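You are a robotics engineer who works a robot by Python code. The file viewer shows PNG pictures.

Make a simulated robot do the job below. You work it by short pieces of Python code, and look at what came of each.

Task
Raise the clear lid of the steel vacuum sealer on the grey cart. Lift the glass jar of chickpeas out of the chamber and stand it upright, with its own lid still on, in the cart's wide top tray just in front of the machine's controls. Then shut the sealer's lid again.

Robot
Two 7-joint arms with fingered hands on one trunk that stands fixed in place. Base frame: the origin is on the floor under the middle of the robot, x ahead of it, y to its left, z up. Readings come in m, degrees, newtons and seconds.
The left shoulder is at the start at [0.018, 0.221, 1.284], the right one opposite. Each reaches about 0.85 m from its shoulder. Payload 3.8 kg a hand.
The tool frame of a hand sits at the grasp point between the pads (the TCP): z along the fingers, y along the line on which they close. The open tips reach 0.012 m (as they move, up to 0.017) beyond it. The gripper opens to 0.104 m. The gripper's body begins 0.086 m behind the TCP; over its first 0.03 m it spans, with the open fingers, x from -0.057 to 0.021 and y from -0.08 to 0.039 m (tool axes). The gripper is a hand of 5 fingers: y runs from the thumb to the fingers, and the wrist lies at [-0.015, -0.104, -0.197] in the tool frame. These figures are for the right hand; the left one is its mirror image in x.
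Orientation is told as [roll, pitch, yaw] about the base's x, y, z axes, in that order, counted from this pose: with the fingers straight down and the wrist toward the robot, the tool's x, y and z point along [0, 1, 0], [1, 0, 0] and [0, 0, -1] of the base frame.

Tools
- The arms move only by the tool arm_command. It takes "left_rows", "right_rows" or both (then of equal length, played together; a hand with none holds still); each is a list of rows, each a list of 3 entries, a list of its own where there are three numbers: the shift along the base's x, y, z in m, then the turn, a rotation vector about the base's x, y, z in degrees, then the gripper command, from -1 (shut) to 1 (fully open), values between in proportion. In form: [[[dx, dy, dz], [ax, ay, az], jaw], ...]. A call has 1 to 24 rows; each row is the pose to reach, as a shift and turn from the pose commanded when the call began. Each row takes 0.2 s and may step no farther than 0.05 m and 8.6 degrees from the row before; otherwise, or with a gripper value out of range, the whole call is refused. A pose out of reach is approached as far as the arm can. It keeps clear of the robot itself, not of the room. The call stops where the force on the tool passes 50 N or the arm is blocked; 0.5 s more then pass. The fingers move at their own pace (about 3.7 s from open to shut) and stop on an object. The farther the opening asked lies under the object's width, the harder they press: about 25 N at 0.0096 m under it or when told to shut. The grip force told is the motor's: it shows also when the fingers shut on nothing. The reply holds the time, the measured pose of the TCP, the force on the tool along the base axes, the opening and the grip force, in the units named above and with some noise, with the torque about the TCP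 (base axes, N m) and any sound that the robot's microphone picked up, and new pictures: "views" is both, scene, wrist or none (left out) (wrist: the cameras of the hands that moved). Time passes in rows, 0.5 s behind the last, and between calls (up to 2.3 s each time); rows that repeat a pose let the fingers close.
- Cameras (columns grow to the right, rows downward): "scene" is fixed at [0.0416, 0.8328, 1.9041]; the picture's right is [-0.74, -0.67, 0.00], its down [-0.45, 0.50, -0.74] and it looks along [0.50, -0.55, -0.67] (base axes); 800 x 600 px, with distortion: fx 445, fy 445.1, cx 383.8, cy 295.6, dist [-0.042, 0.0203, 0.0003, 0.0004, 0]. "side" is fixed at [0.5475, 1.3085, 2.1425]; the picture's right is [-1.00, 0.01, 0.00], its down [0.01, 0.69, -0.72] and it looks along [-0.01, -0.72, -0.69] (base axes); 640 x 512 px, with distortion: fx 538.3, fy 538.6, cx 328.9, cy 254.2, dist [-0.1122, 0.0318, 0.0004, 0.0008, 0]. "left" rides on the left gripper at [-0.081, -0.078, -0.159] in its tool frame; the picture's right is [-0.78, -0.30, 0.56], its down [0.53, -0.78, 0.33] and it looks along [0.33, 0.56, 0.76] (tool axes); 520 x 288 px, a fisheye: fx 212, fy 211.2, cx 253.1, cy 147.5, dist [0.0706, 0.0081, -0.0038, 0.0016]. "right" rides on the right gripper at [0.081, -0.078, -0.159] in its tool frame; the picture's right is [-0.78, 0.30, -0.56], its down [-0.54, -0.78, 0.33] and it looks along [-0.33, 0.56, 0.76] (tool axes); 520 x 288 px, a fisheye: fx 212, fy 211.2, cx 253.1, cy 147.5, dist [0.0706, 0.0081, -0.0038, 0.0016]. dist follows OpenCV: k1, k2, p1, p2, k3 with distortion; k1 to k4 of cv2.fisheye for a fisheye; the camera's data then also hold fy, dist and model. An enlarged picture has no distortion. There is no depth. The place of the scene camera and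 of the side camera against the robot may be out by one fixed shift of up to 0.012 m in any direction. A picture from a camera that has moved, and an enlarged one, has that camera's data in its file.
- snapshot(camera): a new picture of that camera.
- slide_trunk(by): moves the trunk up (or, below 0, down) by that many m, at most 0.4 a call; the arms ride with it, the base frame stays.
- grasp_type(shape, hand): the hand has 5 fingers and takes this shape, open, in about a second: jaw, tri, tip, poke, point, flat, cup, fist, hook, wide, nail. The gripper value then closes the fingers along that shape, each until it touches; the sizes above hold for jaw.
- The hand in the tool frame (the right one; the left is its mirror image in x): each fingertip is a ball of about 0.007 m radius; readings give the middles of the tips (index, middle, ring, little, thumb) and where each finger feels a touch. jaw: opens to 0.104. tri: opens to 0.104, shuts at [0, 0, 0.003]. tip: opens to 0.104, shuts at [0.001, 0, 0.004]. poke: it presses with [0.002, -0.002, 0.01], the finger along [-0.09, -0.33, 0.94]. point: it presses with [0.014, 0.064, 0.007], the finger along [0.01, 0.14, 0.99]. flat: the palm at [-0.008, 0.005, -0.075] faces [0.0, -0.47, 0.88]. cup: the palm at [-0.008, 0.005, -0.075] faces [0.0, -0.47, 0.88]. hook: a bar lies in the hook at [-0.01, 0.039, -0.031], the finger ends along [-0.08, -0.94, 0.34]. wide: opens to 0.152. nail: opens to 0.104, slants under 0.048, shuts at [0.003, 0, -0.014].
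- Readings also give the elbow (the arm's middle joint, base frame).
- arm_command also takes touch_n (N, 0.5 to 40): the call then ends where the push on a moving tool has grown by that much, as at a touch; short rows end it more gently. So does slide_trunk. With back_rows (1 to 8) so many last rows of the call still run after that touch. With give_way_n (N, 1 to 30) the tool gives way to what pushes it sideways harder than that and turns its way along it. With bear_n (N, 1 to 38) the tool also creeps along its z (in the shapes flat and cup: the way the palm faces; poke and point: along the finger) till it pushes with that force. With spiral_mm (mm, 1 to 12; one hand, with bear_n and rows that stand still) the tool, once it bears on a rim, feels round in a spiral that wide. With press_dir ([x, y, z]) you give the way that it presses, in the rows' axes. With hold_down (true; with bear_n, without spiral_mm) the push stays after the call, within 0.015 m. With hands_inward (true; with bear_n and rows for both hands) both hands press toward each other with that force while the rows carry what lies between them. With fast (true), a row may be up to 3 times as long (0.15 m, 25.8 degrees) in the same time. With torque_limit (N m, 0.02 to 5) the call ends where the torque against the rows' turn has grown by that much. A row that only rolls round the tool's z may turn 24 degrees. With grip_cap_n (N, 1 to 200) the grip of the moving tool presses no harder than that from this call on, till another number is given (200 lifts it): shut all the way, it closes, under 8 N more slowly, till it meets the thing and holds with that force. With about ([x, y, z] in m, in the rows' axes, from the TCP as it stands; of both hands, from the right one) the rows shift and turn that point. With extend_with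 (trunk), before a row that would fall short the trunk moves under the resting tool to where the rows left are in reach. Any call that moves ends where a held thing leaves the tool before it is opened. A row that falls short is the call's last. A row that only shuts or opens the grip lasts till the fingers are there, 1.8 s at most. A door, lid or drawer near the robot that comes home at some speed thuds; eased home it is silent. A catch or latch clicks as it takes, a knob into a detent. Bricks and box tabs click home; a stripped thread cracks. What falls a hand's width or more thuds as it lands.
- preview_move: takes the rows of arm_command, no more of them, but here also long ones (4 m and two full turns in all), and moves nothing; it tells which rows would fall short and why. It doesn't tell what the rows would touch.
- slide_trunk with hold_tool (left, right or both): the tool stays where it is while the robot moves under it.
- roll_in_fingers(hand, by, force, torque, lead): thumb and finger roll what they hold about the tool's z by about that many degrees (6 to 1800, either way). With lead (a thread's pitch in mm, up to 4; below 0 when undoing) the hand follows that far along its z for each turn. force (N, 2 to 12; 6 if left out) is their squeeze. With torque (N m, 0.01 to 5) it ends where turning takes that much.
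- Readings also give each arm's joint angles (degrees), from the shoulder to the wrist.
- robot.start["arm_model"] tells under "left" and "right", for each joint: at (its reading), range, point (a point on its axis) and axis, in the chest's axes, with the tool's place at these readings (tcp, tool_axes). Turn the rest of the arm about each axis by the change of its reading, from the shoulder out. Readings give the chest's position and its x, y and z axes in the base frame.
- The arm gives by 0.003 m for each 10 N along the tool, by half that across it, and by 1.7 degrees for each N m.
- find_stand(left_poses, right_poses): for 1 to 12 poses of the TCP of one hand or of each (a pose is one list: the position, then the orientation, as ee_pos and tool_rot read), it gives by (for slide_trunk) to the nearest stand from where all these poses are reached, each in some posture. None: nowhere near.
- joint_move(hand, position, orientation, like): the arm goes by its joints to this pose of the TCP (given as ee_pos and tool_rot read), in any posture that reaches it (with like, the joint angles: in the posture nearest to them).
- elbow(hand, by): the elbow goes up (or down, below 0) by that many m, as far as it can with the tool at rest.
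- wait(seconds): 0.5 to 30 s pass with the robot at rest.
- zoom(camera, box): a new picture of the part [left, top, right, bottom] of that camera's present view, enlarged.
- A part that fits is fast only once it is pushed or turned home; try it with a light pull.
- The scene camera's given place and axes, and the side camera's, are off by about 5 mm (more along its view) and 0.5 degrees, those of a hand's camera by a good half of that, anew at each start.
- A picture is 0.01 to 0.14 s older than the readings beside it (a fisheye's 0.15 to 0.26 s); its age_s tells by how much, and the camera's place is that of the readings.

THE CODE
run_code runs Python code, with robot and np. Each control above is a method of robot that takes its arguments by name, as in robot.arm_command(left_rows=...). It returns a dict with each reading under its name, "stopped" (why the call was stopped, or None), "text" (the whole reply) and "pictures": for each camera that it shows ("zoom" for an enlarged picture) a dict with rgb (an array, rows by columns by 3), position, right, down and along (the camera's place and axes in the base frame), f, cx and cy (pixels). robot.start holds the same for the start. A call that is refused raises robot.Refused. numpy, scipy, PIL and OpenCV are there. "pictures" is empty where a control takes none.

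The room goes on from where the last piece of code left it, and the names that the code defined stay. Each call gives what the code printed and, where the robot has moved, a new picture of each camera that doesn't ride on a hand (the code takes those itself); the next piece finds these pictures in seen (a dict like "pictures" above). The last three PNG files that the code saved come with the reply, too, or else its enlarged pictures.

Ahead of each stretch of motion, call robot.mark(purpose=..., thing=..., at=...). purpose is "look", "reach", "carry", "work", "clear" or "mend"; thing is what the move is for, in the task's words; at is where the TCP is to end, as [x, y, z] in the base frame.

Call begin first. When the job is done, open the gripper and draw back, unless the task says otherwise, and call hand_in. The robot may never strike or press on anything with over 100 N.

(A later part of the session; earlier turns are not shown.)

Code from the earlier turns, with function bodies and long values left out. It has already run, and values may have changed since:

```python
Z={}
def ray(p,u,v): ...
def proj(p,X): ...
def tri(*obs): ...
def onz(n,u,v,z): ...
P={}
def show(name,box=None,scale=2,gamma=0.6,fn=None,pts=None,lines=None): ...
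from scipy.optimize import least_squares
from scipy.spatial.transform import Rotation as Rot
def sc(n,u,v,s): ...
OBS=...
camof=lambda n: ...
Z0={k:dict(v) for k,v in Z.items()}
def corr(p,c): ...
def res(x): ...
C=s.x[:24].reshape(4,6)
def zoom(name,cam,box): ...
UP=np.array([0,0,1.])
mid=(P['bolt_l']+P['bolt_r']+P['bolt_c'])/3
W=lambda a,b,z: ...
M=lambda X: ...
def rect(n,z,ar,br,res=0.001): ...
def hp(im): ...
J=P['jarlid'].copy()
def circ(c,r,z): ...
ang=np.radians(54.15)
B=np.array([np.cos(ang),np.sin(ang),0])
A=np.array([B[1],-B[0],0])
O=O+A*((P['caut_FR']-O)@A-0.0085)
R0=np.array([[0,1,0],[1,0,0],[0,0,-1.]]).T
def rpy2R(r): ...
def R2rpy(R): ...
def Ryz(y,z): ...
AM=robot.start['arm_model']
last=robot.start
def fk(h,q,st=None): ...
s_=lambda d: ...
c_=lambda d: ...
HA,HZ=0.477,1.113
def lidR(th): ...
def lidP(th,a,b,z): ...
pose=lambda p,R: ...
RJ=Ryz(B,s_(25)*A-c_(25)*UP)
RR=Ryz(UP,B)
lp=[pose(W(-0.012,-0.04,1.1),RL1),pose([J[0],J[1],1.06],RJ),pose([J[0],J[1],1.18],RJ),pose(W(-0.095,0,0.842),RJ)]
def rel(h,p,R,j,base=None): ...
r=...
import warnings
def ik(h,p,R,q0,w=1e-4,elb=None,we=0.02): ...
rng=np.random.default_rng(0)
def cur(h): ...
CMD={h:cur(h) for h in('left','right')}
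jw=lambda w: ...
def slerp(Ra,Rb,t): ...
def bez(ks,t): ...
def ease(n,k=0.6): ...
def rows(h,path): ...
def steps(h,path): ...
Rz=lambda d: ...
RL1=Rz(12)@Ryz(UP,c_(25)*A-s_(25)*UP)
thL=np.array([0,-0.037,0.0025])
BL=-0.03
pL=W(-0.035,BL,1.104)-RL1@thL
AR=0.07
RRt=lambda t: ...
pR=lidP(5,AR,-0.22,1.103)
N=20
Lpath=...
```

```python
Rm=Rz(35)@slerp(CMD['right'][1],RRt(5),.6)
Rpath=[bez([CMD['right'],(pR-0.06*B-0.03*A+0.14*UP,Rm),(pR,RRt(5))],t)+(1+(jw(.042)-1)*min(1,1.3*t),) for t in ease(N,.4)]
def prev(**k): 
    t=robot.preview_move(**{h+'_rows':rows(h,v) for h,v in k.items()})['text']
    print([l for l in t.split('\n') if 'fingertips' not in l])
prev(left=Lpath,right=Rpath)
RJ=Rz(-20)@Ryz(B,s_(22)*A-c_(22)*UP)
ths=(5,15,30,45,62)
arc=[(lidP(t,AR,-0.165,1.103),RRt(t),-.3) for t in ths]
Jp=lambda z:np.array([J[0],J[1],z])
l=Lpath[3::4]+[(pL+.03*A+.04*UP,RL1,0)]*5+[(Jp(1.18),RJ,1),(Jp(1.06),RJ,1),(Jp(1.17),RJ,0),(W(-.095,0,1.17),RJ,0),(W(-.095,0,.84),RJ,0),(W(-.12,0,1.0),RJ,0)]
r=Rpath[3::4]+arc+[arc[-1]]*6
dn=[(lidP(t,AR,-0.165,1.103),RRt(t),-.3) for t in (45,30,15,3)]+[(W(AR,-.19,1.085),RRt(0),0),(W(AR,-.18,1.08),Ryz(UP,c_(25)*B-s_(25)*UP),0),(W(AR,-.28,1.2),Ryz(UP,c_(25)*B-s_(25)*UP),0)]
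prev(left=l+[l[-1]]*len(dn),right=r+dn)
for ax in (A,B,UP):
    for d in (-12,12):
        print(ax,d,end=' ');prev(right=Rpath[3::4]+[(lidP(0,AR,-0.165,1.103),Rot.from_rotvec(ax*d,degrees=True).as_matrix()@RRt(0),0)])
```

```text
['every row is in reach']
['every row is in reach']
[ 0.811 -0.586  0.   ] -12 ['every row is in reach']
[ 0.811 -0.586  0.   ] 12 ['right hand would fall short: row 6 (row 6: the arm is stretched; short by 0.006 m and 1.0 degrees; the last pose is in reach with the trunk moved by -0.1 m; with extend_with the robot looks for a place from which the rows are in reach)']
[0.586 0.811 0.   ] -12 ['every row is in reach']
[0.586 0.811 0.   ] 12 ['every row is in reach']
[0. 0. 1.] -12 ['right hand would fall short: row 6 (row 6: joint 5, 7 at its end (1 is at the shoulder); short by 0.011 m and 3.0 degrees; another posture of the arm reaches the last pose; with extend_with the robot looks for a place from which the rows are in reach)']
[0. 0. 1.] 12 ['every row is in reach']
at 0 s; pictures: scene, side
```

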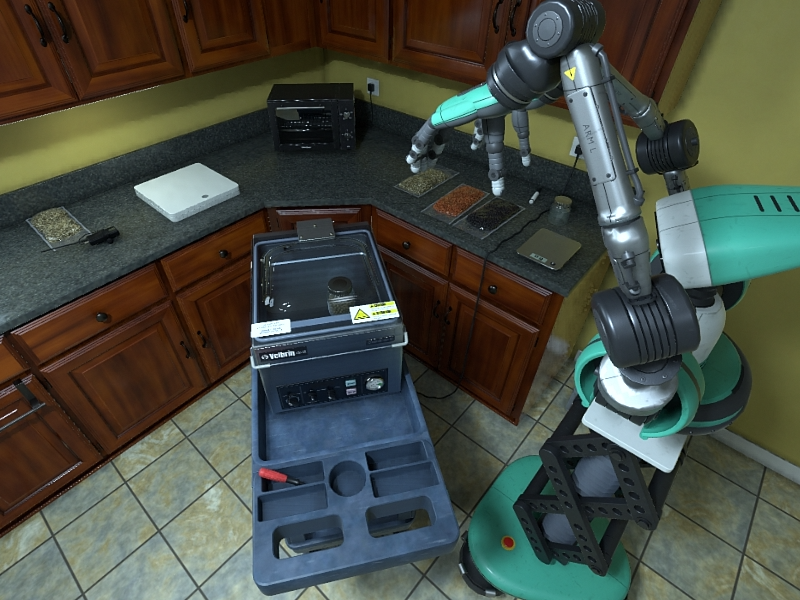

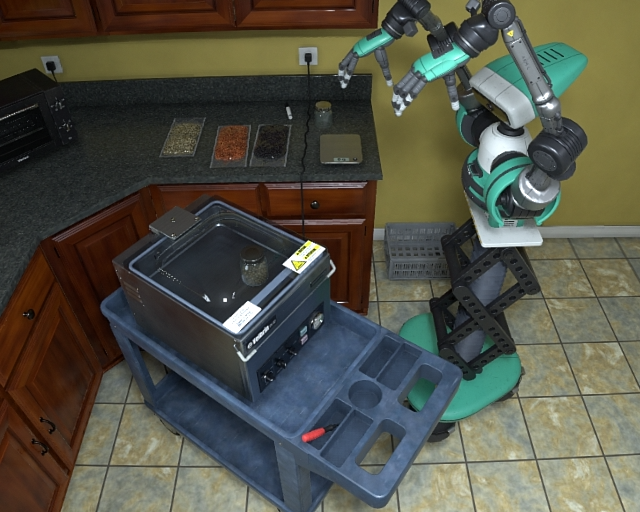

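```python
def go(left=None,right=None,**k):
    global last
    a={}
    if left: a['left_rows']=rows('left',left)
    if right: a['right_rows']=rows('right',right)
    r=robot.arm_command(**a,**k);last={**last,**r}
    for h,pth in(('left',left),('right',right)):
        if pth:
            ok=r['stopped'] is None and not any(x in k for x in('bear_n','give_way_n')) and np.linalg.norm(cur(h)[0]-pth[-1][0])<.008
            CMD[h]=(np.array(pth[-1][0]),pth[-1][1]) if ok else cur(h)
    print(r['text'])
    for h,pth in(('left',left),('right',right)):
        if pth:
            p,R=cur(h);print(h,'TCP',M(p),'tips',[M(p+R@np.array(t)).round(4).tolist() for t in last[h+'_fingertips']])
    return r
fl=lambda p:[round(float(x),4) for x in p]
robot.mark(purpose='reach',thing="the sealer's clear lid",at=fl(pL))
r=go(Lpath,Rpath,views='wrist')
np.set_printoptions(precision=4)
for c in('left','right'):
    Z[c+'1']=r['pictures'][c];show(c+'1',scale=2,gamma=.7)
```

```text
time: 4.7
left_ee_pos: [0.5948, 0.3437, 1.137]
left_tool_rot: [0.1, -65.1, -24.0]
left_contact_force: [-0.2, 0.6, -0.1]
left_ft_torque: [0.03, 0.02, 0.01]
left_opening: 0.0588
left_finger_force: 0.0
left_shape: jaw
left_fingertips: [[-0.0059, 0.0376, 0.0037], [0.0114, 0.0372, 0.0028], [0.0272, 0.0377, -0.0003], [0.0436, 0.0395, -0.0121], [-0.0007, -0.0382, 0.0035]]
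left_joint angles: [12.5, 25.9, 17.2, 93.3, 105.0, -38.3, -71.4]
left_elbow: [0.0944, 0.3554, 1.0344]
right_ee_pos: [0.5556, 0.1337, 1.1388]
right_tool_rot: [90.9, -86.5, -36.8]
right_contact_force: [-0.1, 0.3, 0.3]
right_ft_torque: [0.02, -0.02, -0.04]
right_opening: 0.0422
right_finger_force: 0.0
right_shape: jaw
right_fingertips: [[0.0056, 0.0284, 0.0043], [-0.011, 0.028, 0.0044], [-0.0271, 0.0293, 0.0004], [-0.0428, 0.0311, -0.0118], [0.0006, -0.0287, 0.0031]]
right_joint angles: [37.6, 10.7, -53.7, 73.9, -154.0, -37.5, -165.3]
right_elbow: [0.203, -0.2504, 1.0605]
left joints allow a turn about the tool's z of: [150.0, -20.0]
right joints allow a turn about the tool's z of: [50.0, -30.0]
trunk travel left (down, up): [-0.355, 0.101]
chest position: [-0.0211, -0.0012, 1.2843]
chest axes: [[0.9996, 0.0, -0.0286], [0.0, 1.0, -0.0002], [0.0286, 0.0002, 0.9996]]
left TCP [-0.02  -0.028  1.137] tips [[-0.0, -0.0303, 1.1695], [-0.0046, -0.0136, 1.1696], [-0.0104, 0.0014, 1.1713], [-0.0235, 0.0153, 1.178], [-0.0325, -0.0318, 1.1009]]
right TCP [ 0.071 -0.222  1.139] tips [[0.0674, -0.2174, 1.1675], [0.0839, -0.2173, 1.1661], [0.1, -0.2213, 1.1664], [0.1158, -0.2335, 1.1672], [0.0689, -0.2185, 1.1102]]
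at 5 s; pictures: scene, side, left1_v.png, right1_v.png
```

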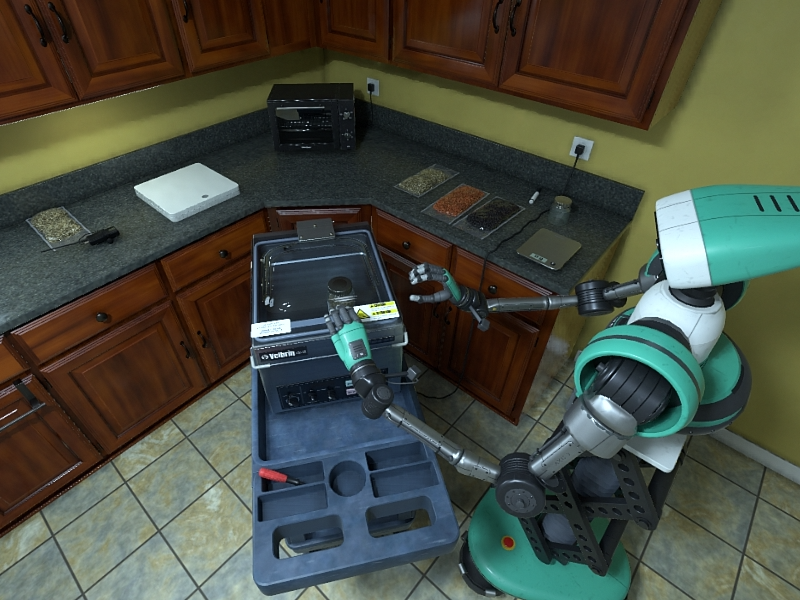

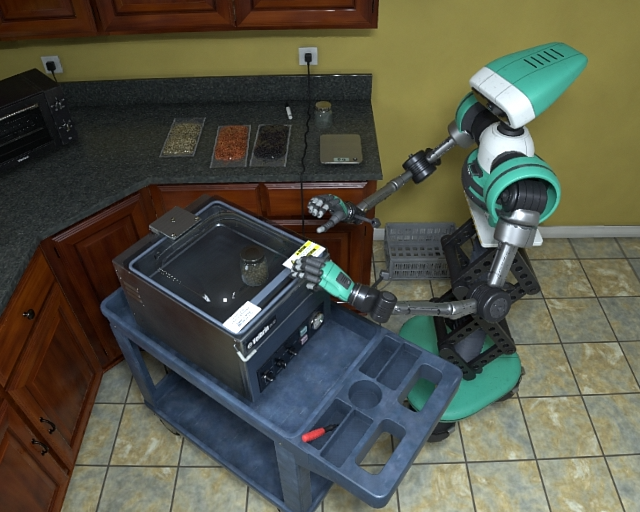

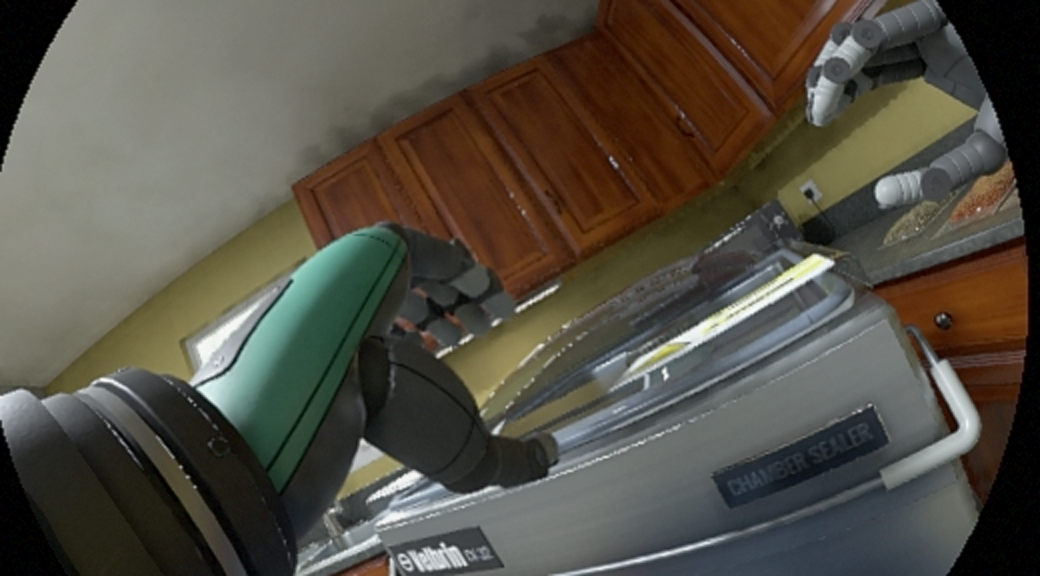

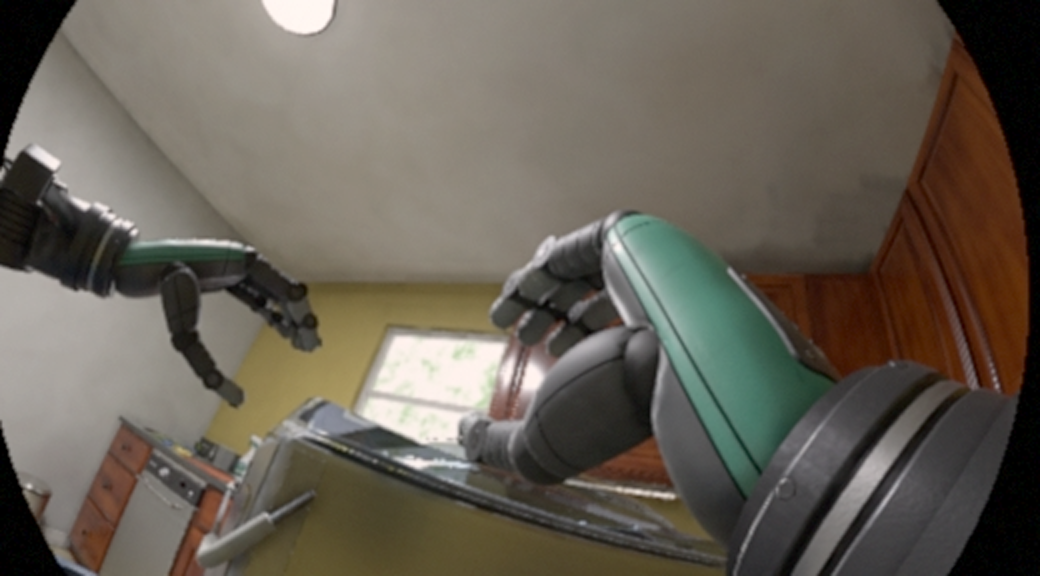

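```python
zoom('l5','left',[385,105,465,185]);zoom('l6','left',[245,165,335,255]);zoom('r5','right',[95,170,195,260])
ln=lambda p,q:np.linspace(W(*p),W(*q),20)
L=[ln((0,-.177,z),(0,.197,z)) for z in(1.1135,1.0868)]+[ln((0,-.177,z),(0.43,-.177,z)) for z in(1.1135,1.0868)]
def tips(h):
    p,R=cur(h);return [p+R@np.array(t) for t in last[h+'_fingertips']]
for n in('l5','l6','r5'): show(n,scale=2,gamma=.7,lines=L,pts=[P[k] for k in('caut_FR','caut_FL','plateFR')]+[tips('left')[4]])
```

```text
at 5 s; pictures: l5_v.png, l6_v.png, r5_v.png
```

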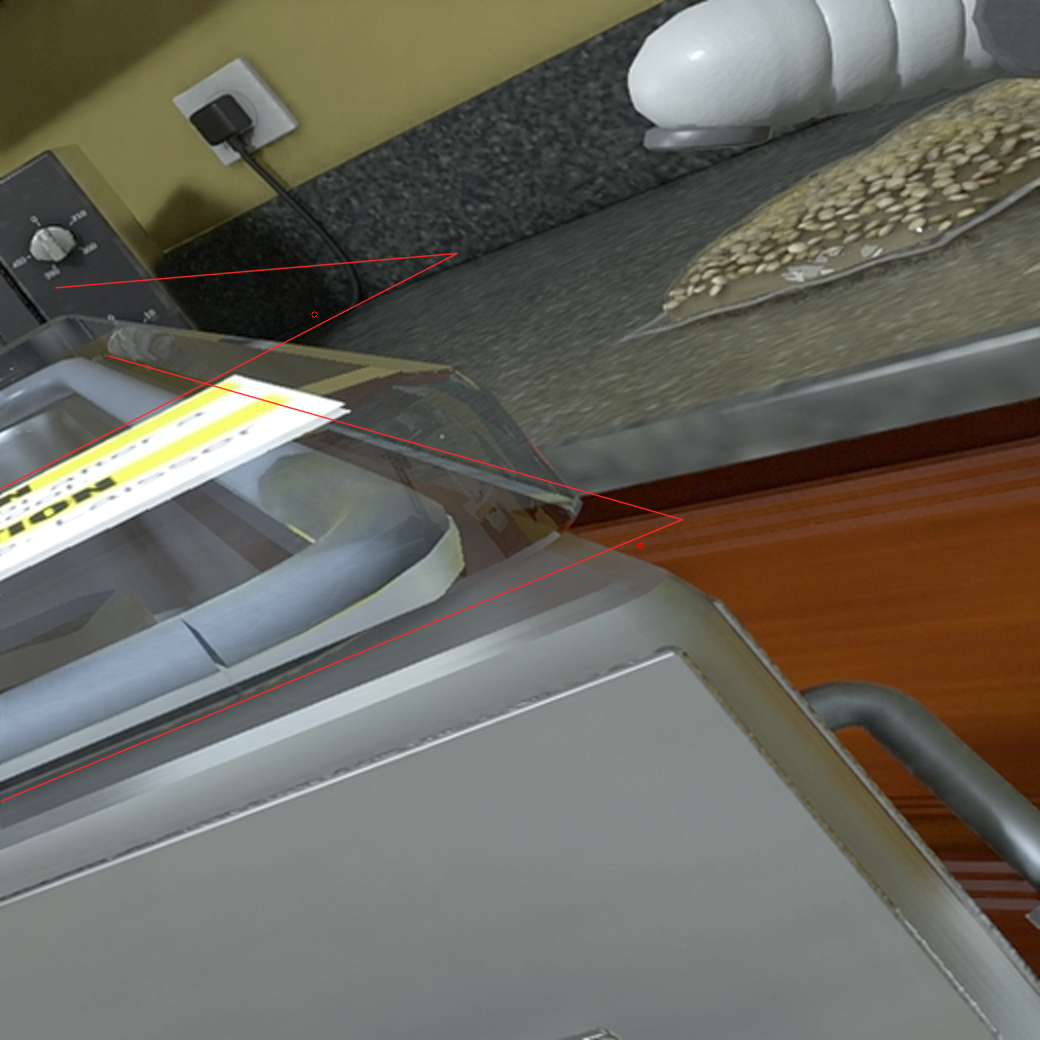

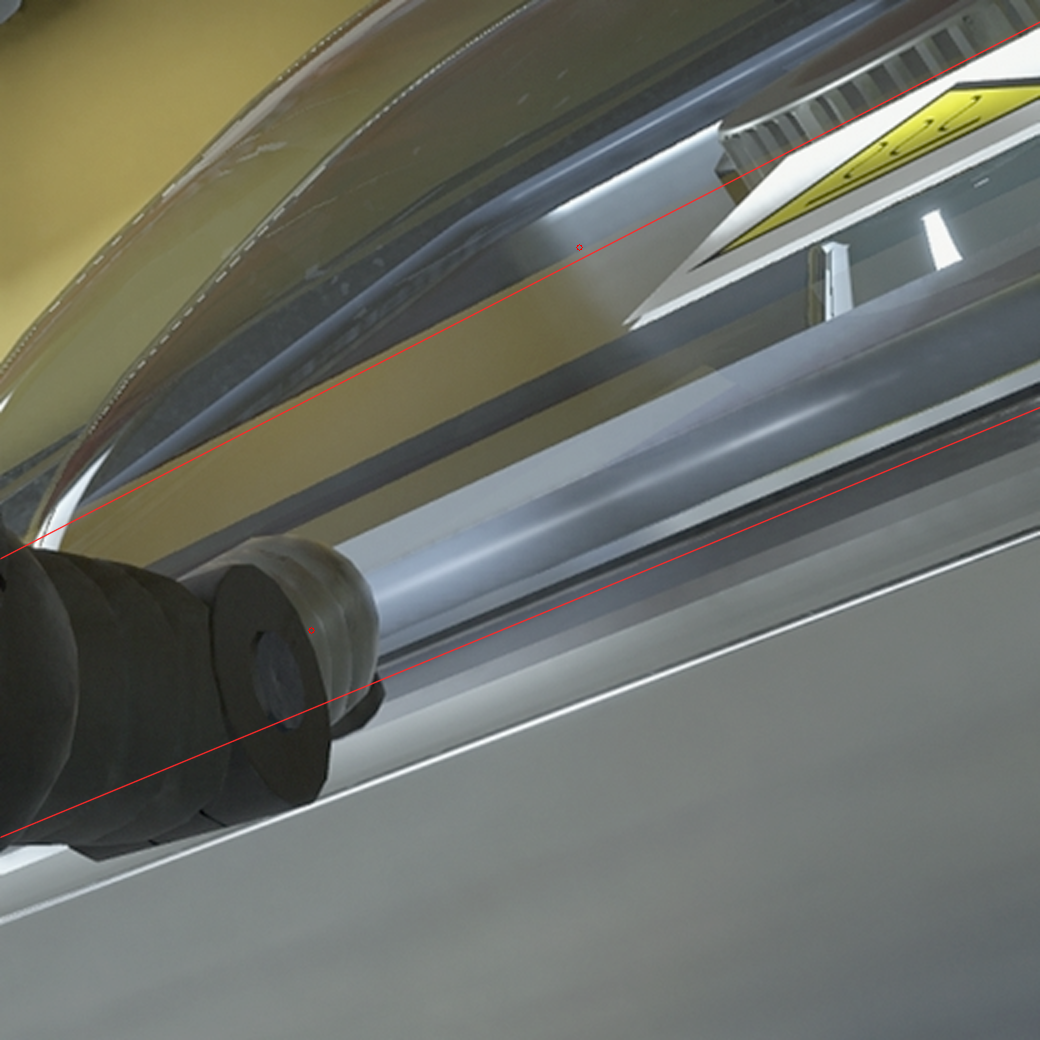

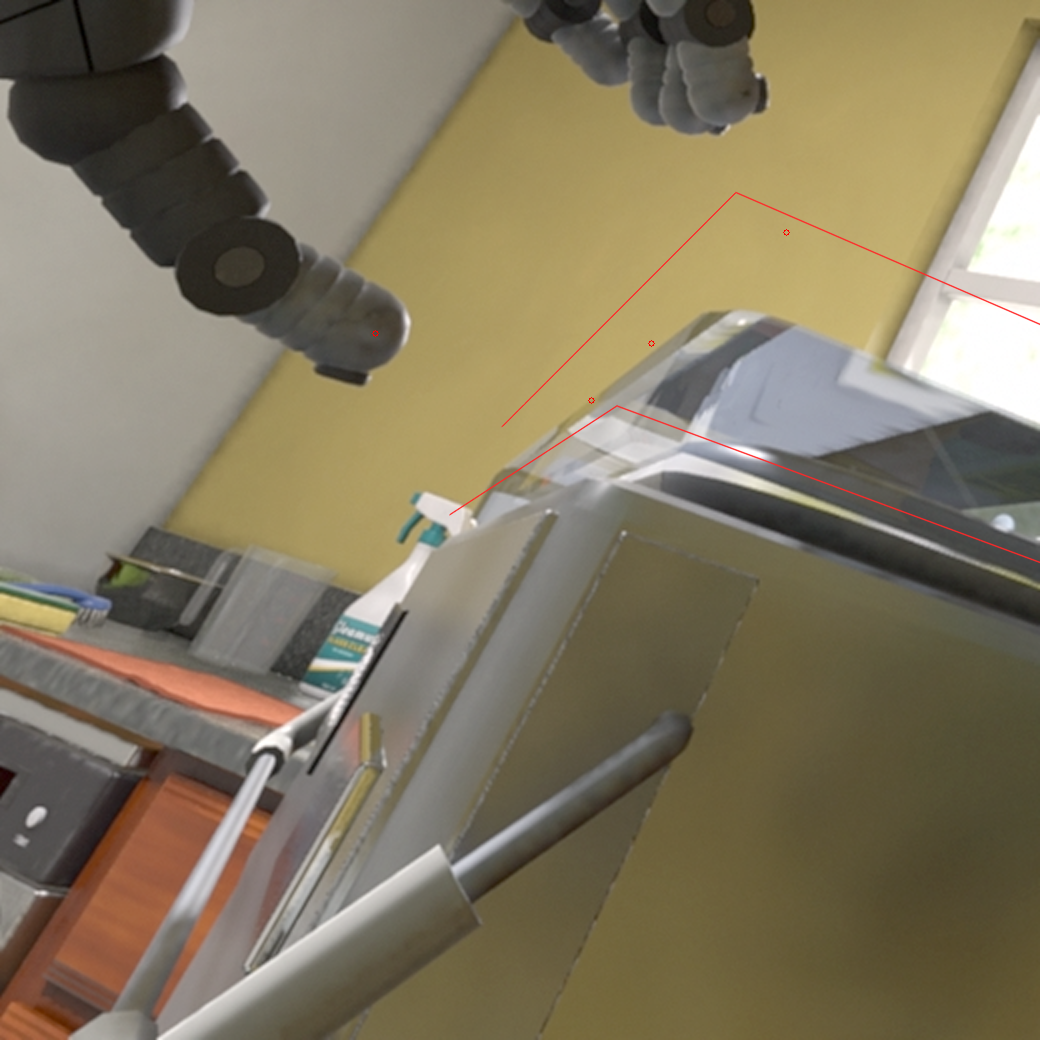

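```python
zoom('s9','scene',[385,250,455,320]);zoom('d10','side',[285,185,365,300])
show('s9',scale=1.3,gamma=.7,pts=tips('right'));show('d10',scale=2,gamma=.7,pts=tips('right')+tips('left'))
zoom('l7','left',[395,15,465,110]);show('l7',scale=2,gamma=.7,pts=tips('right'))
print(proj(Z['r5'],tips('left'))*2)
print(tri(sc('l5',677,650,2),sc('r5',556,510,2)),P['plateFR'])
```

```text
[[734.9232  87.2562]
 [700.6915  96.4709]
 [668.4279  94.1403]
 [618.8225  59.2315]
 [374.1925 332.9405]]
(array([0.5276, 0.2157, 1.0763]), [0.001, 0.001]) [0.5241 0.2158 1.0868]
at 5 s; pictures: s9_v.png, d10_v.png, l7_v.png
```

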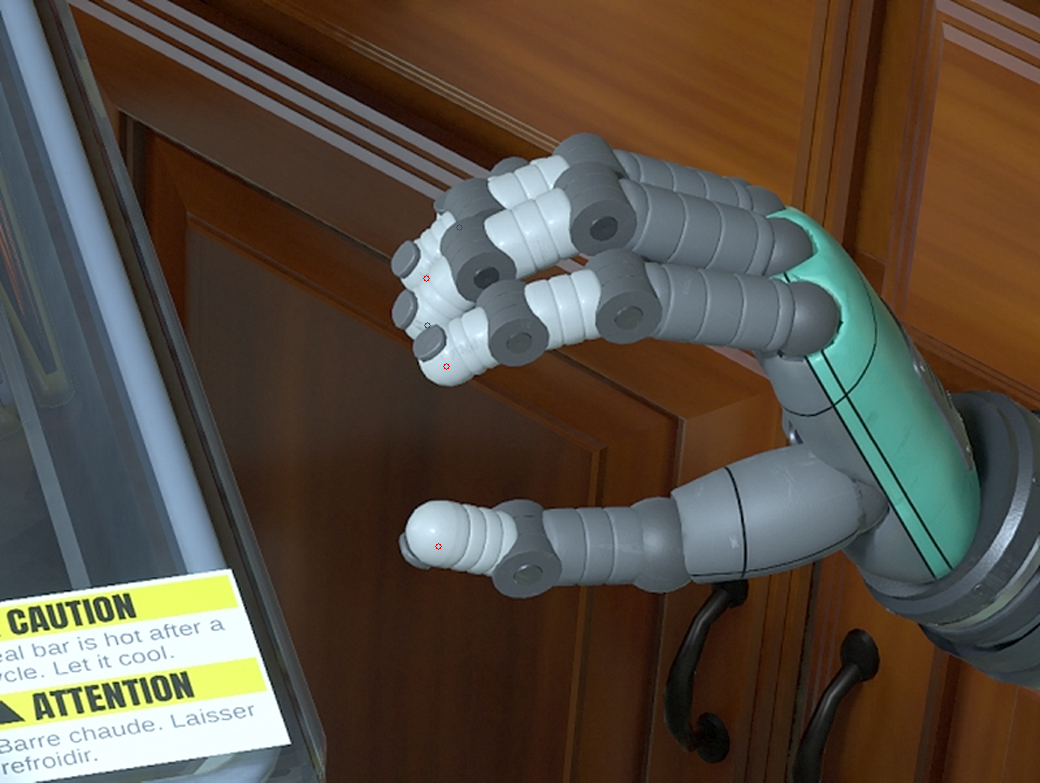

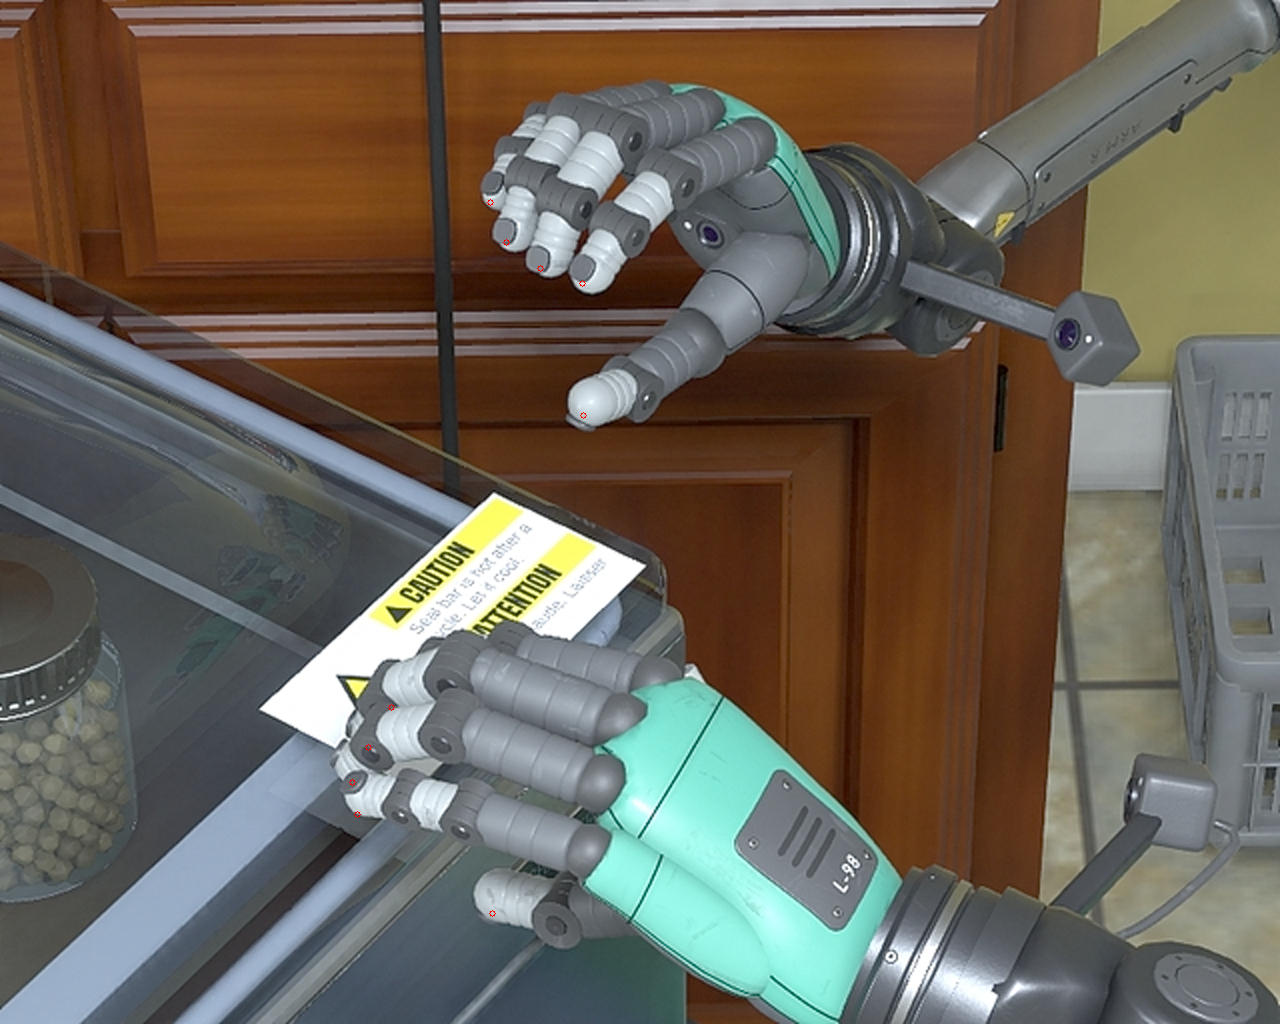

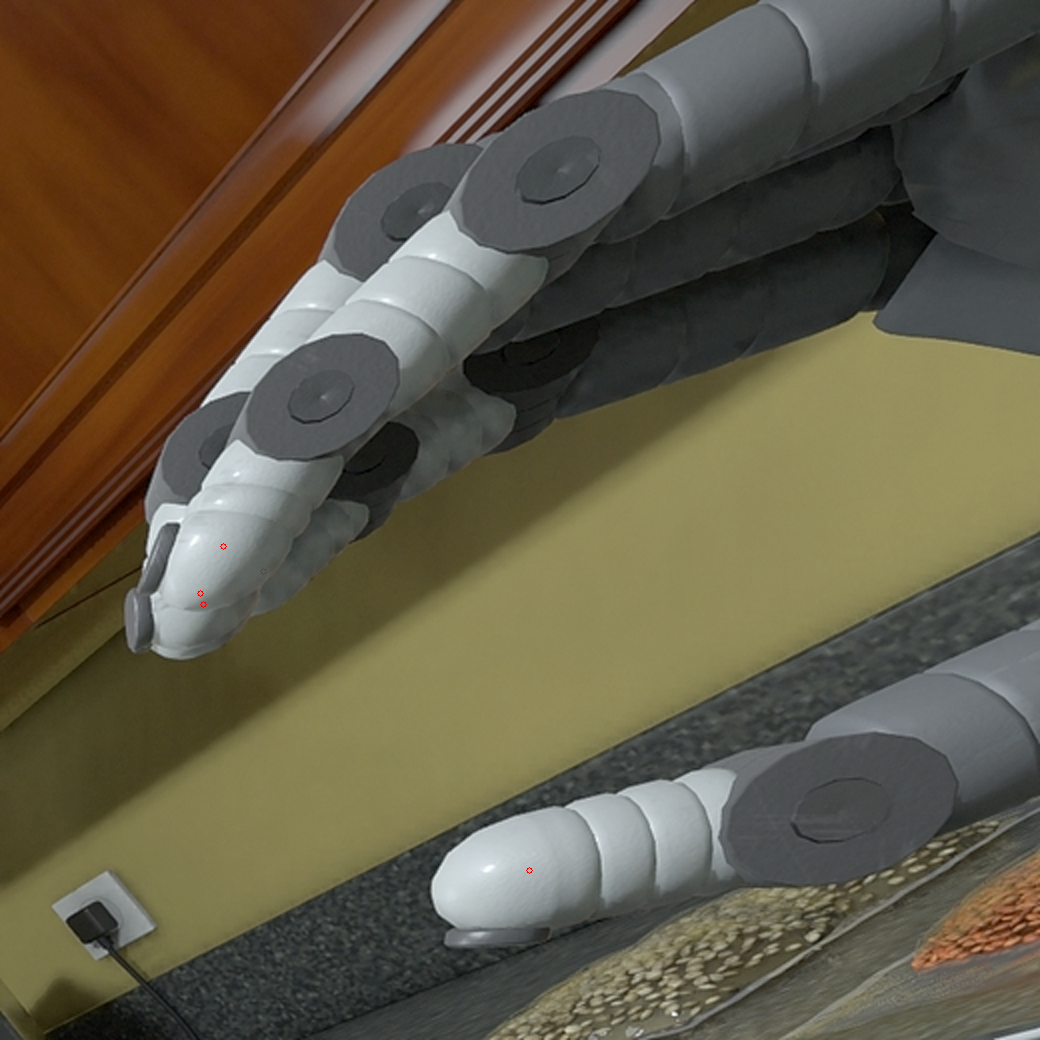

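```python
OBS['caut_FR'].append(sc('l5',346,404,2));OBS['caut_BR'].append(sc('l5',237,375,2));OBS['caut_FL'].append(sc('l6',622,324,2))
OBS['plateFR']=[sc('s5',661,617,1.3),sc('d5',577,404,1.5),sc('l3',737,652,2),('r2',190,314),sc('l5',677,650,2),sc('r5',556,510,2)]
OBS['plateFL']=[sc('s6',406,574,1.3),sc('d8',486,472,1.5)]
OBS['sleeveL']=[('s2',281,483),('d2',358,385),sc('r5',264,761,2)]
KN=[(tips('right')[4],[sc('s9',437,534,1.3),sc('d10',592,400,2),sc('l7',520,874,2)]),
    (tips('right')[0],[sc('s9',447,357,1.3),sc('d10',592,270,2),sc('l7',220,552,2)]),
    (tips('left')[4],[sc('d10',499,896,2),sc('r5',370,327,2)]),
    (tips('left')[0],[sc('r5',726,88,2)])]
def corr(p,c):
    q=dict(p);Rc=np.stack([p['right'],p['down'],p['along']],1);R=Rot.from_rotvec(Rc@c[3:]).as_matrix()
    q['position']=np.array(p['position'])+Rc@c[:3]
    for a in('right','down','along'):q[a]=R@np.array(p[a])
    return q
names=list(OBS)
Rc=[np.stack([Z0[n][a] for a in('right','down','along')],1) for n in('s1','d1')]
def res(x):
    C=x[:24].reshape(4,6);sh=x[24:27];X=x[27:].reshape(-1,3);r=[];cc={}
    for Xi,ob in list(zip(X,OBS.values()))+KN:
        for n,u,v in ob:
            if n not in cc:cc[n]=corr(Z0[n],C[camof(n)])
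            o,d=ray(cc[n],u,v);r+=list(np.cross(Xi-o,d)/0.0006)
    for k in range(4):
        if k<2: r+=list((C[k,:3]-Rc[k].T@sh)/[.004,.004,.008])+list(C[k,3:]/np.radians(0.4))
        else: r+=list(C[k,:3]/[.002,.002,.004])+list(C[k,3:]/np.radians(0.25))
    r+=list(sh/0.006)
    zz=X[:7,2];r+=list((zz-zz.mean())/0.0005)
    zz=X[7:10,2];r+=list((zz-zz.mean())/0.0007)
    return np.array(r)
x0=np.concatenate([np.zeros(27)]+[tri(*OBS[n])[0] for n in names])
s=least_squares(res,x0,x_scale=0.001,loss='soft_l1',max_nfev=25)
C=s.x[:24].reshape(4,6);print(C[:,:3],np.degrees(C[:,3:]),s.x[24:27],s.cost)
for n,X in zip(names,s.x[27:].reshape(-1,3)): P[n]=X;print(n,X,M(X))
for k in Z0:
    if not k.startswith(('left','right')): Z[k]=corr(Z0[k],C[camof(k)])
def zoom(name,cam,box):
    z=robot.zoom(camera=cam,box=box)['pictures']['zoom']
    Z0[name]=z;Z[name]=corr(z,C[camof(name)]);return z
def onplane(n,u,v,ax,val):
    o,d=ray(Z[n],u,v);return o+d*(val-(o-O)@ax)/(d@ax)
print('pin_l',M(tri(('s4',171,168),('d4',134,284))[0]))
zt=P['caut_FR'][2]
for q in [sc('s5',527,0,1.3),sc('s5',668,405,1.3),sc('d5',30,0,1.5),sc('d5',500,225,1.5),('s4',770,175),('d4',560,72)]: print('right edge',q[0],M(onz(*q,zt-.001)))
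for q in [(470,378),(582,515),(300,668),(300,725)]: print(q,M(onplane(*sc('l5',*q,2),A,M(P['plateFR'])[0]+(.009 if q[0]>400 else .002))))
```

```text
[[ 0.0019  0.0054 -0.004 ]
 [ 0.0059  0.0007 -0.004 ]
 [-0.0001 -0.001   0.0047]
 [ 0.0014 -0.0008 -0.0014]] [[ 0.0506  0.2196 -0.1101]
 [-0.2267 -0.0201  0.2114]
 [-0.3601 -0.0539  0.035 ]
 [ 0.0869 -0.2563  0.0042]] [-0.0049  0.0022 -0.0002] 30.408123200025145
caut_FR [0.5389 0.2117 1.1052] [ 0.012  -0.1682  1.1052]
caut_BR [0.5873 0.1764 1.1052] [ 0.0718 -0.1684  1.1052]
caut_BL [0.6578 0.2731 1.1051] [ 0.0724 -0.0487  1.1051]
caut_FL [0.6093 0.3083 1.1053] [ 0.0125 -0.0487  1.1053]
lab_BL [0.7961 0.4802 1.1051] [0.0632 0.2    1.1051]
lab_BR [0.7398 0.4036 1.1051] [0.0624 0.1051 1.1051]
lab_FR [0.7022 0.4307 1.1048] [0.0161 0.105  1.1048]
bolt_c [0.9924 0.0924 1.1198] [0.4494 0.0007 1.1198]
bolt_l [0.9763 0.162  1.1198] [0.3956 0.0477 1.1198]
bolt_r [0.9208 0.0885 1.1199] [ 0.3937 -0.0443  1.1199]
pin_r [0.9857 0.0194 1.1045] [ 0.4868 -0.0624  1.1045]
sleeveR [0.5359 0.2423 1.0215] [-0.0084 -0.1452  1.0215]
jarlid [0.7451 0.2236 1.1036] [ 0.1721 -0.0378  1.1036]
bodyBR [ 0.9301 -0.0831  1.0802] [ 0.5017 -0.178   1.0802]
start [0.6053 0.3343 0.889 ] [-0.006 -0.03   0.889]
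plateFR [0.527  0.2137 1.0776] [ 0.0012 -0.1736  1.0776]
plateFL [0.7466 0.5142 1.0766] [0.0032 0.1987 1.0766]
sleeveL [0.7208 0.4973 1.0206] [-0.0078  0.1698  1.0206]
pin_l [0.4891 0.0597 1.1028]
right edge s5 [ 0.0956 -0.1773  1.1042]
right edge s5 [ 0.0144 -0.1771  1.1042]
right edge d5 [ 0.1025 -0.1761  1.1042]
right edge d5 [ 0.0159 -0.1761  1.1042]
right edge s4 [ 0.4317 -0.1772  1.1042]
right edge d4 [ 0.436  -0.1742  1.1042]
(470, 378) [ 0.0102 -0.1756  1.1025]
(582, 515) [ 0.0102 -0.1755  1.088 ]
(300, 668) [ 0.0032 -0.1519  1.087 ]
(300, 725) [ 0.0032 -0.1492  1.0824]
at 5 s; pictures: none, as the robot has not moved
```

```python
HA,HZ=0.488,1.104;J=P['jarlid'].copy();BE=-0.1765
jL=jw(.06);p0=CMD['left'][0]
d=W(-0.006,-0.0318,1.0935)-tips('left')[4]
path=[(p0+np.array([d[0]*a,d[1]*a,d[2]*b]),RL1,jL) for a,b in((.3,.5),(.65,.9),(.9,1),(1,1))]
robot.mark(purpose='reach',thing="the sealer's clear lid",at=fl(path[-1][0]))
r=go(path)
p1=CMD['left'][0]
path=[(p1+A*0.004+UP*z,RL1,jL) for z in(0,0,0,0,0,.002,.005,.008,.011)]
robot.mark(purpose='work',thing="the sealer's clear lid",at=fl(path[-1][0]))
r=go(path,bear_n=14,press_dir=fl(A))
zoom('r6','right',[95,150,215,260]);show('r6',scale=2,gamma=.7)
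```

```text
time: 5.8
left_ee_pos: [0.6163, 0.3304, 1.1301]
left_tool_rot: [0.1, -65.0, -24.0]
left_contact_force: [-0.5, -0.4, 0.2]
left_ft_torque: [-0.03, -0.02, 0.02]
left_opening: 0.0588
left_finger_force: 0.1
left_shape: jaw
left_fingertips: [[-0.0059, 0.0376, 0.0037], [0.0114, 0.0372, 0.0028], [0.0272, 0.0377, -0.0003], [0.0436, 0.0395, -0.0121], [-0.0007, -0.0382, 0.0035]]
left_joint angles: [15.9, 24.0, 14.4, 89.8, 103.9, -37.3, -73.3]
left_elbow: [0.1113, 0.3486, 1.0365]
right_ee_pos: [0.5554, 0.1338, 1.1386]
right_tool_rot: [89.2, -86.7, -35.1]
right_contact_force: [-0.7, 0.6, 1.3]
right_ft_torque: [0.01, -0.04, 0.04]
right_opening: 0.0422
right_finger_force: 0.0
right_shape: jaw
right_fingertips: [[0.0056, 0.0284, 0.0043], [-0.011, 0.028, 0.0044], [-0.0271, 0.0293, 0.0004], [-0.0428, 0.0311, -0.0118], [0.0006, -0.0287, 0.0031]]
right_joint angles: [37.6, 10.7, -53.7, 74.0, -154.1, -37.4, -165.3]
right_elbow: [0.203, -0.2504, 1.0605]
left joints allow a turn about the tool's z of: [150.0, -20.0]
trunk travel left (down, up): [-0.355, 0.101]
chest position: [-0.0212, -0.0013, 1.2843]
chest axes: [[0.9996, 0.0, -0.0286], [0.0, 1.0, -0.0001], [0.0286, 0.0001, 0.9996]]
left TCP [ 0.0052 -0.0266  1.1301] tips [[0.0253, -0.0285, 1.1626], [0.0207, -0.0117, 1.1626], [0.0149, 0.0032, 1.1644], [0.0018, 0.0172, 1.171], [-0.0073, -0.03, 1.094]]
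time: 8.1
left_ee_pos: [0.6258, 0.3231, 1.1385]
left_tool_rot: [0.2, -63.9, -24.1]
left_contact_force: [-11.0, 5.8, -5.8]
left_ft_torque: [0.26, 0.34, -0.02]
left_opening: 0.0657
left_finger_force: 0.1
left_shape: jaw
left_fingertips: [[-0.0059, 0.0376, 0.0037], [0.0114, 0.0372, 0.0028], [0.0272, 0.0377, -0.0003], [0.0436, 0.0395, -0.0121], [0.0011, -0.0462, 0.0038]]
left_touch: [-, -, -, -, [-0.0005, -0.0454, 0.008]]
left_joint angles: [18.4, 25.1, 11.7, 89.0, 100.9, -35.6, -69.8]
left_elbow: [0.1244, 0.3489, 1.0452]
right_ee_pos: [0.5525, 0.1361, 1.1389]
right_tool_rot: [89.4, -86.9, -35.3]
right_contact_force: [-0.2, -0.8, -0.1]
right_ft_torque: [0.03, 0.02, -0.02]
right_opening: 0.0422
right_finger_force: 0.0
right_shape: jaw
right_fingertips: [[0.0056, 0.0284, 0.0043], [-0.011, 0.028, 0.0044], [-0.0271, 0.0293, 0.0004], [-0.0428, 0.0311, -0.0118], [0.0006, -0.0287, 0.0031]]
right_joint angles: [37.6, 10.7, -53.7, 74.0, -154.1, -37.5, -165.3]
right_elbow: [0.203, -0.2504, 1.0605]
left joints allow a turn about the tool's z of: [150.0, -10.0]
trunk travel left (down, up): [-0.355, 0.101]
chest position: [-0.0231, 0.0025, 1.2846]
chest axes: [[0.9996, 0.0002, -0.0271], [-0.0002, 1.0, -0.0015], [0.0271, 0.0015, 0.9996]]
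left TCP [ 0.0172 -0.027   1.1385] tips [[0.0378, -0.0287, 1.1706], [0.0333, -0.012, 1.1707], [0.0275, 0.0029, 1.1725], [0.0146, 0.0169, 1.1794], [0.0004, -0.0293, 1.0953]]
at 8 s; pictures: scene, side, r6_v.png
```

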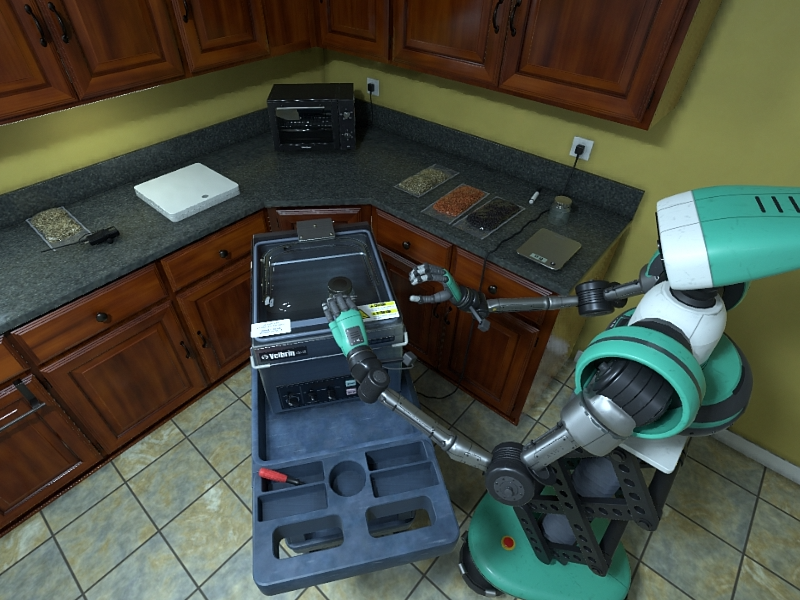

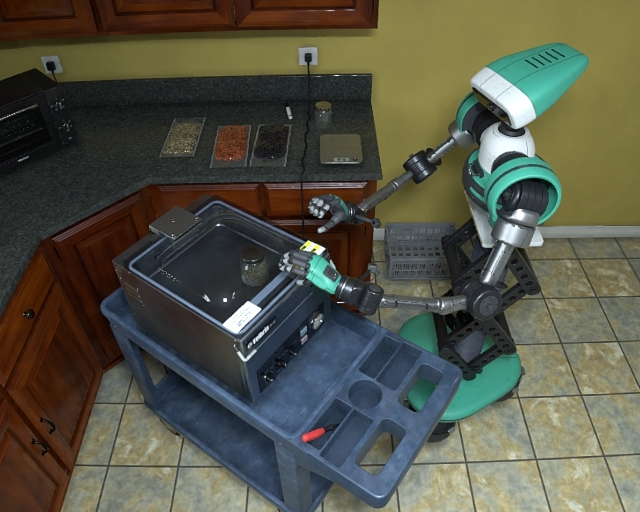

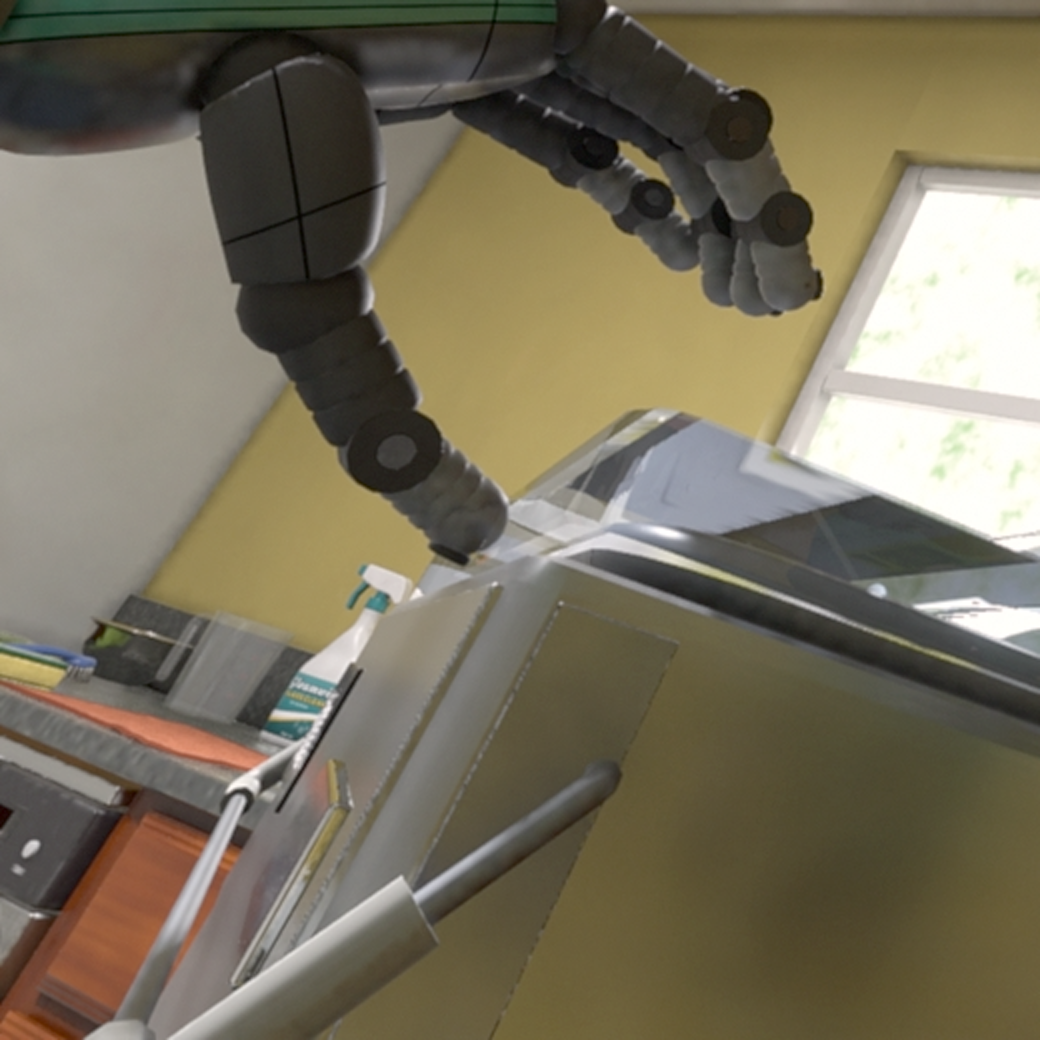

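```python
CMD['left']=(CMD['left'][0],RL1);p1=CMD['left'][0]
path=[(p1+UP*z,RL1,jL) for z in(.001,.004,.008,.012,.015)]
robot.mark(purpose='work',thing="the sealer's clear lid",at=fl(path[-1][0]))
r=go(path,bear_n=17,press_dir=fl(A))
zoom('r6','right',[95,150,215,260]);show('r6',scale=2,gamma=.7)
```

```text
time: 9.6
left_ee_pos: [0.6236, 0.3257, 1.1544]
left_tool_rot: [0.2, -63.6, -23.9]
left_contact_force: [-20.2, 9.1, -3.7]
left_ft_torque: [0.3, 0.7, 0.0]
left_opening: 0.058
left_finger_force: 0.0
left_shape: jaw
left_fingertips: [[-0.0059, 0.0376, 0.0037], [0.0114, 0.0372, 0.0028], [0.0272, 0.0377, -0.0003], [0.0436, 0.0395, -0.0121], [0.0009, -0.037, 0.0026]]
left_touch: [-, -, -, -, [0.0011, -0.038, 0.0095]]
left_joint angles: [18.8, 27.3, 10.9, 90.8, 98.8, -34.7, -65.1]
left_elbow: [0.1202, 0.361, 1.0451]
right_ee_pos: [0.5511, 0.1365, 1.1387]
right_tool_rot: [90.0, -86.9, -35.9]
right_contact_force: [0.1, 0.7, 0.2]
right_ft_torque: [-0.01, 0.0, 0.03]
right_opening: 0.0422
right_finger_force: 0.0
right_shape: jaw
right_fingertips: [[0.0056, 0.0284, 0.0043], [-0.011, 0.028, 0.0044], [-0.0271, 0.0293, 0.0004], [-0.0428, 0.0311, -0.0118], [0.0006, -0.0287, 0.0031]]
right_joint angles: [37.6, 10.7, -53.7, 73.9, -154.1, -37.5, -165.3]
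right_elbow: [0.203, -0.2504, 1.0605]
left joints allow a turn about the tool's z of: [150.0, -10.0]
trunk travel left (down, up): [-0.355, 0.101]
chest position: [-0.0258, 0.002, 1.2851]
chest axes: [[0.9997, 0.0003, -0.0254], [-0.0004, 1.0, -0.0021], [0.0254, 0.0021, 0.9997]]
left TCP [ 0.0139 -0.0262  1.1544] tips [[0.0347, -0.0278, 1.1864], [0.0301, -0.0111, 1.1865], [0.0243, 0.0038, 1.1883], [0.0113, 0.0178, 1.1952], [-0.0001, -0.0282, 1.1201]]
at 10 s; pictures: scene, side, r6_v.png
```

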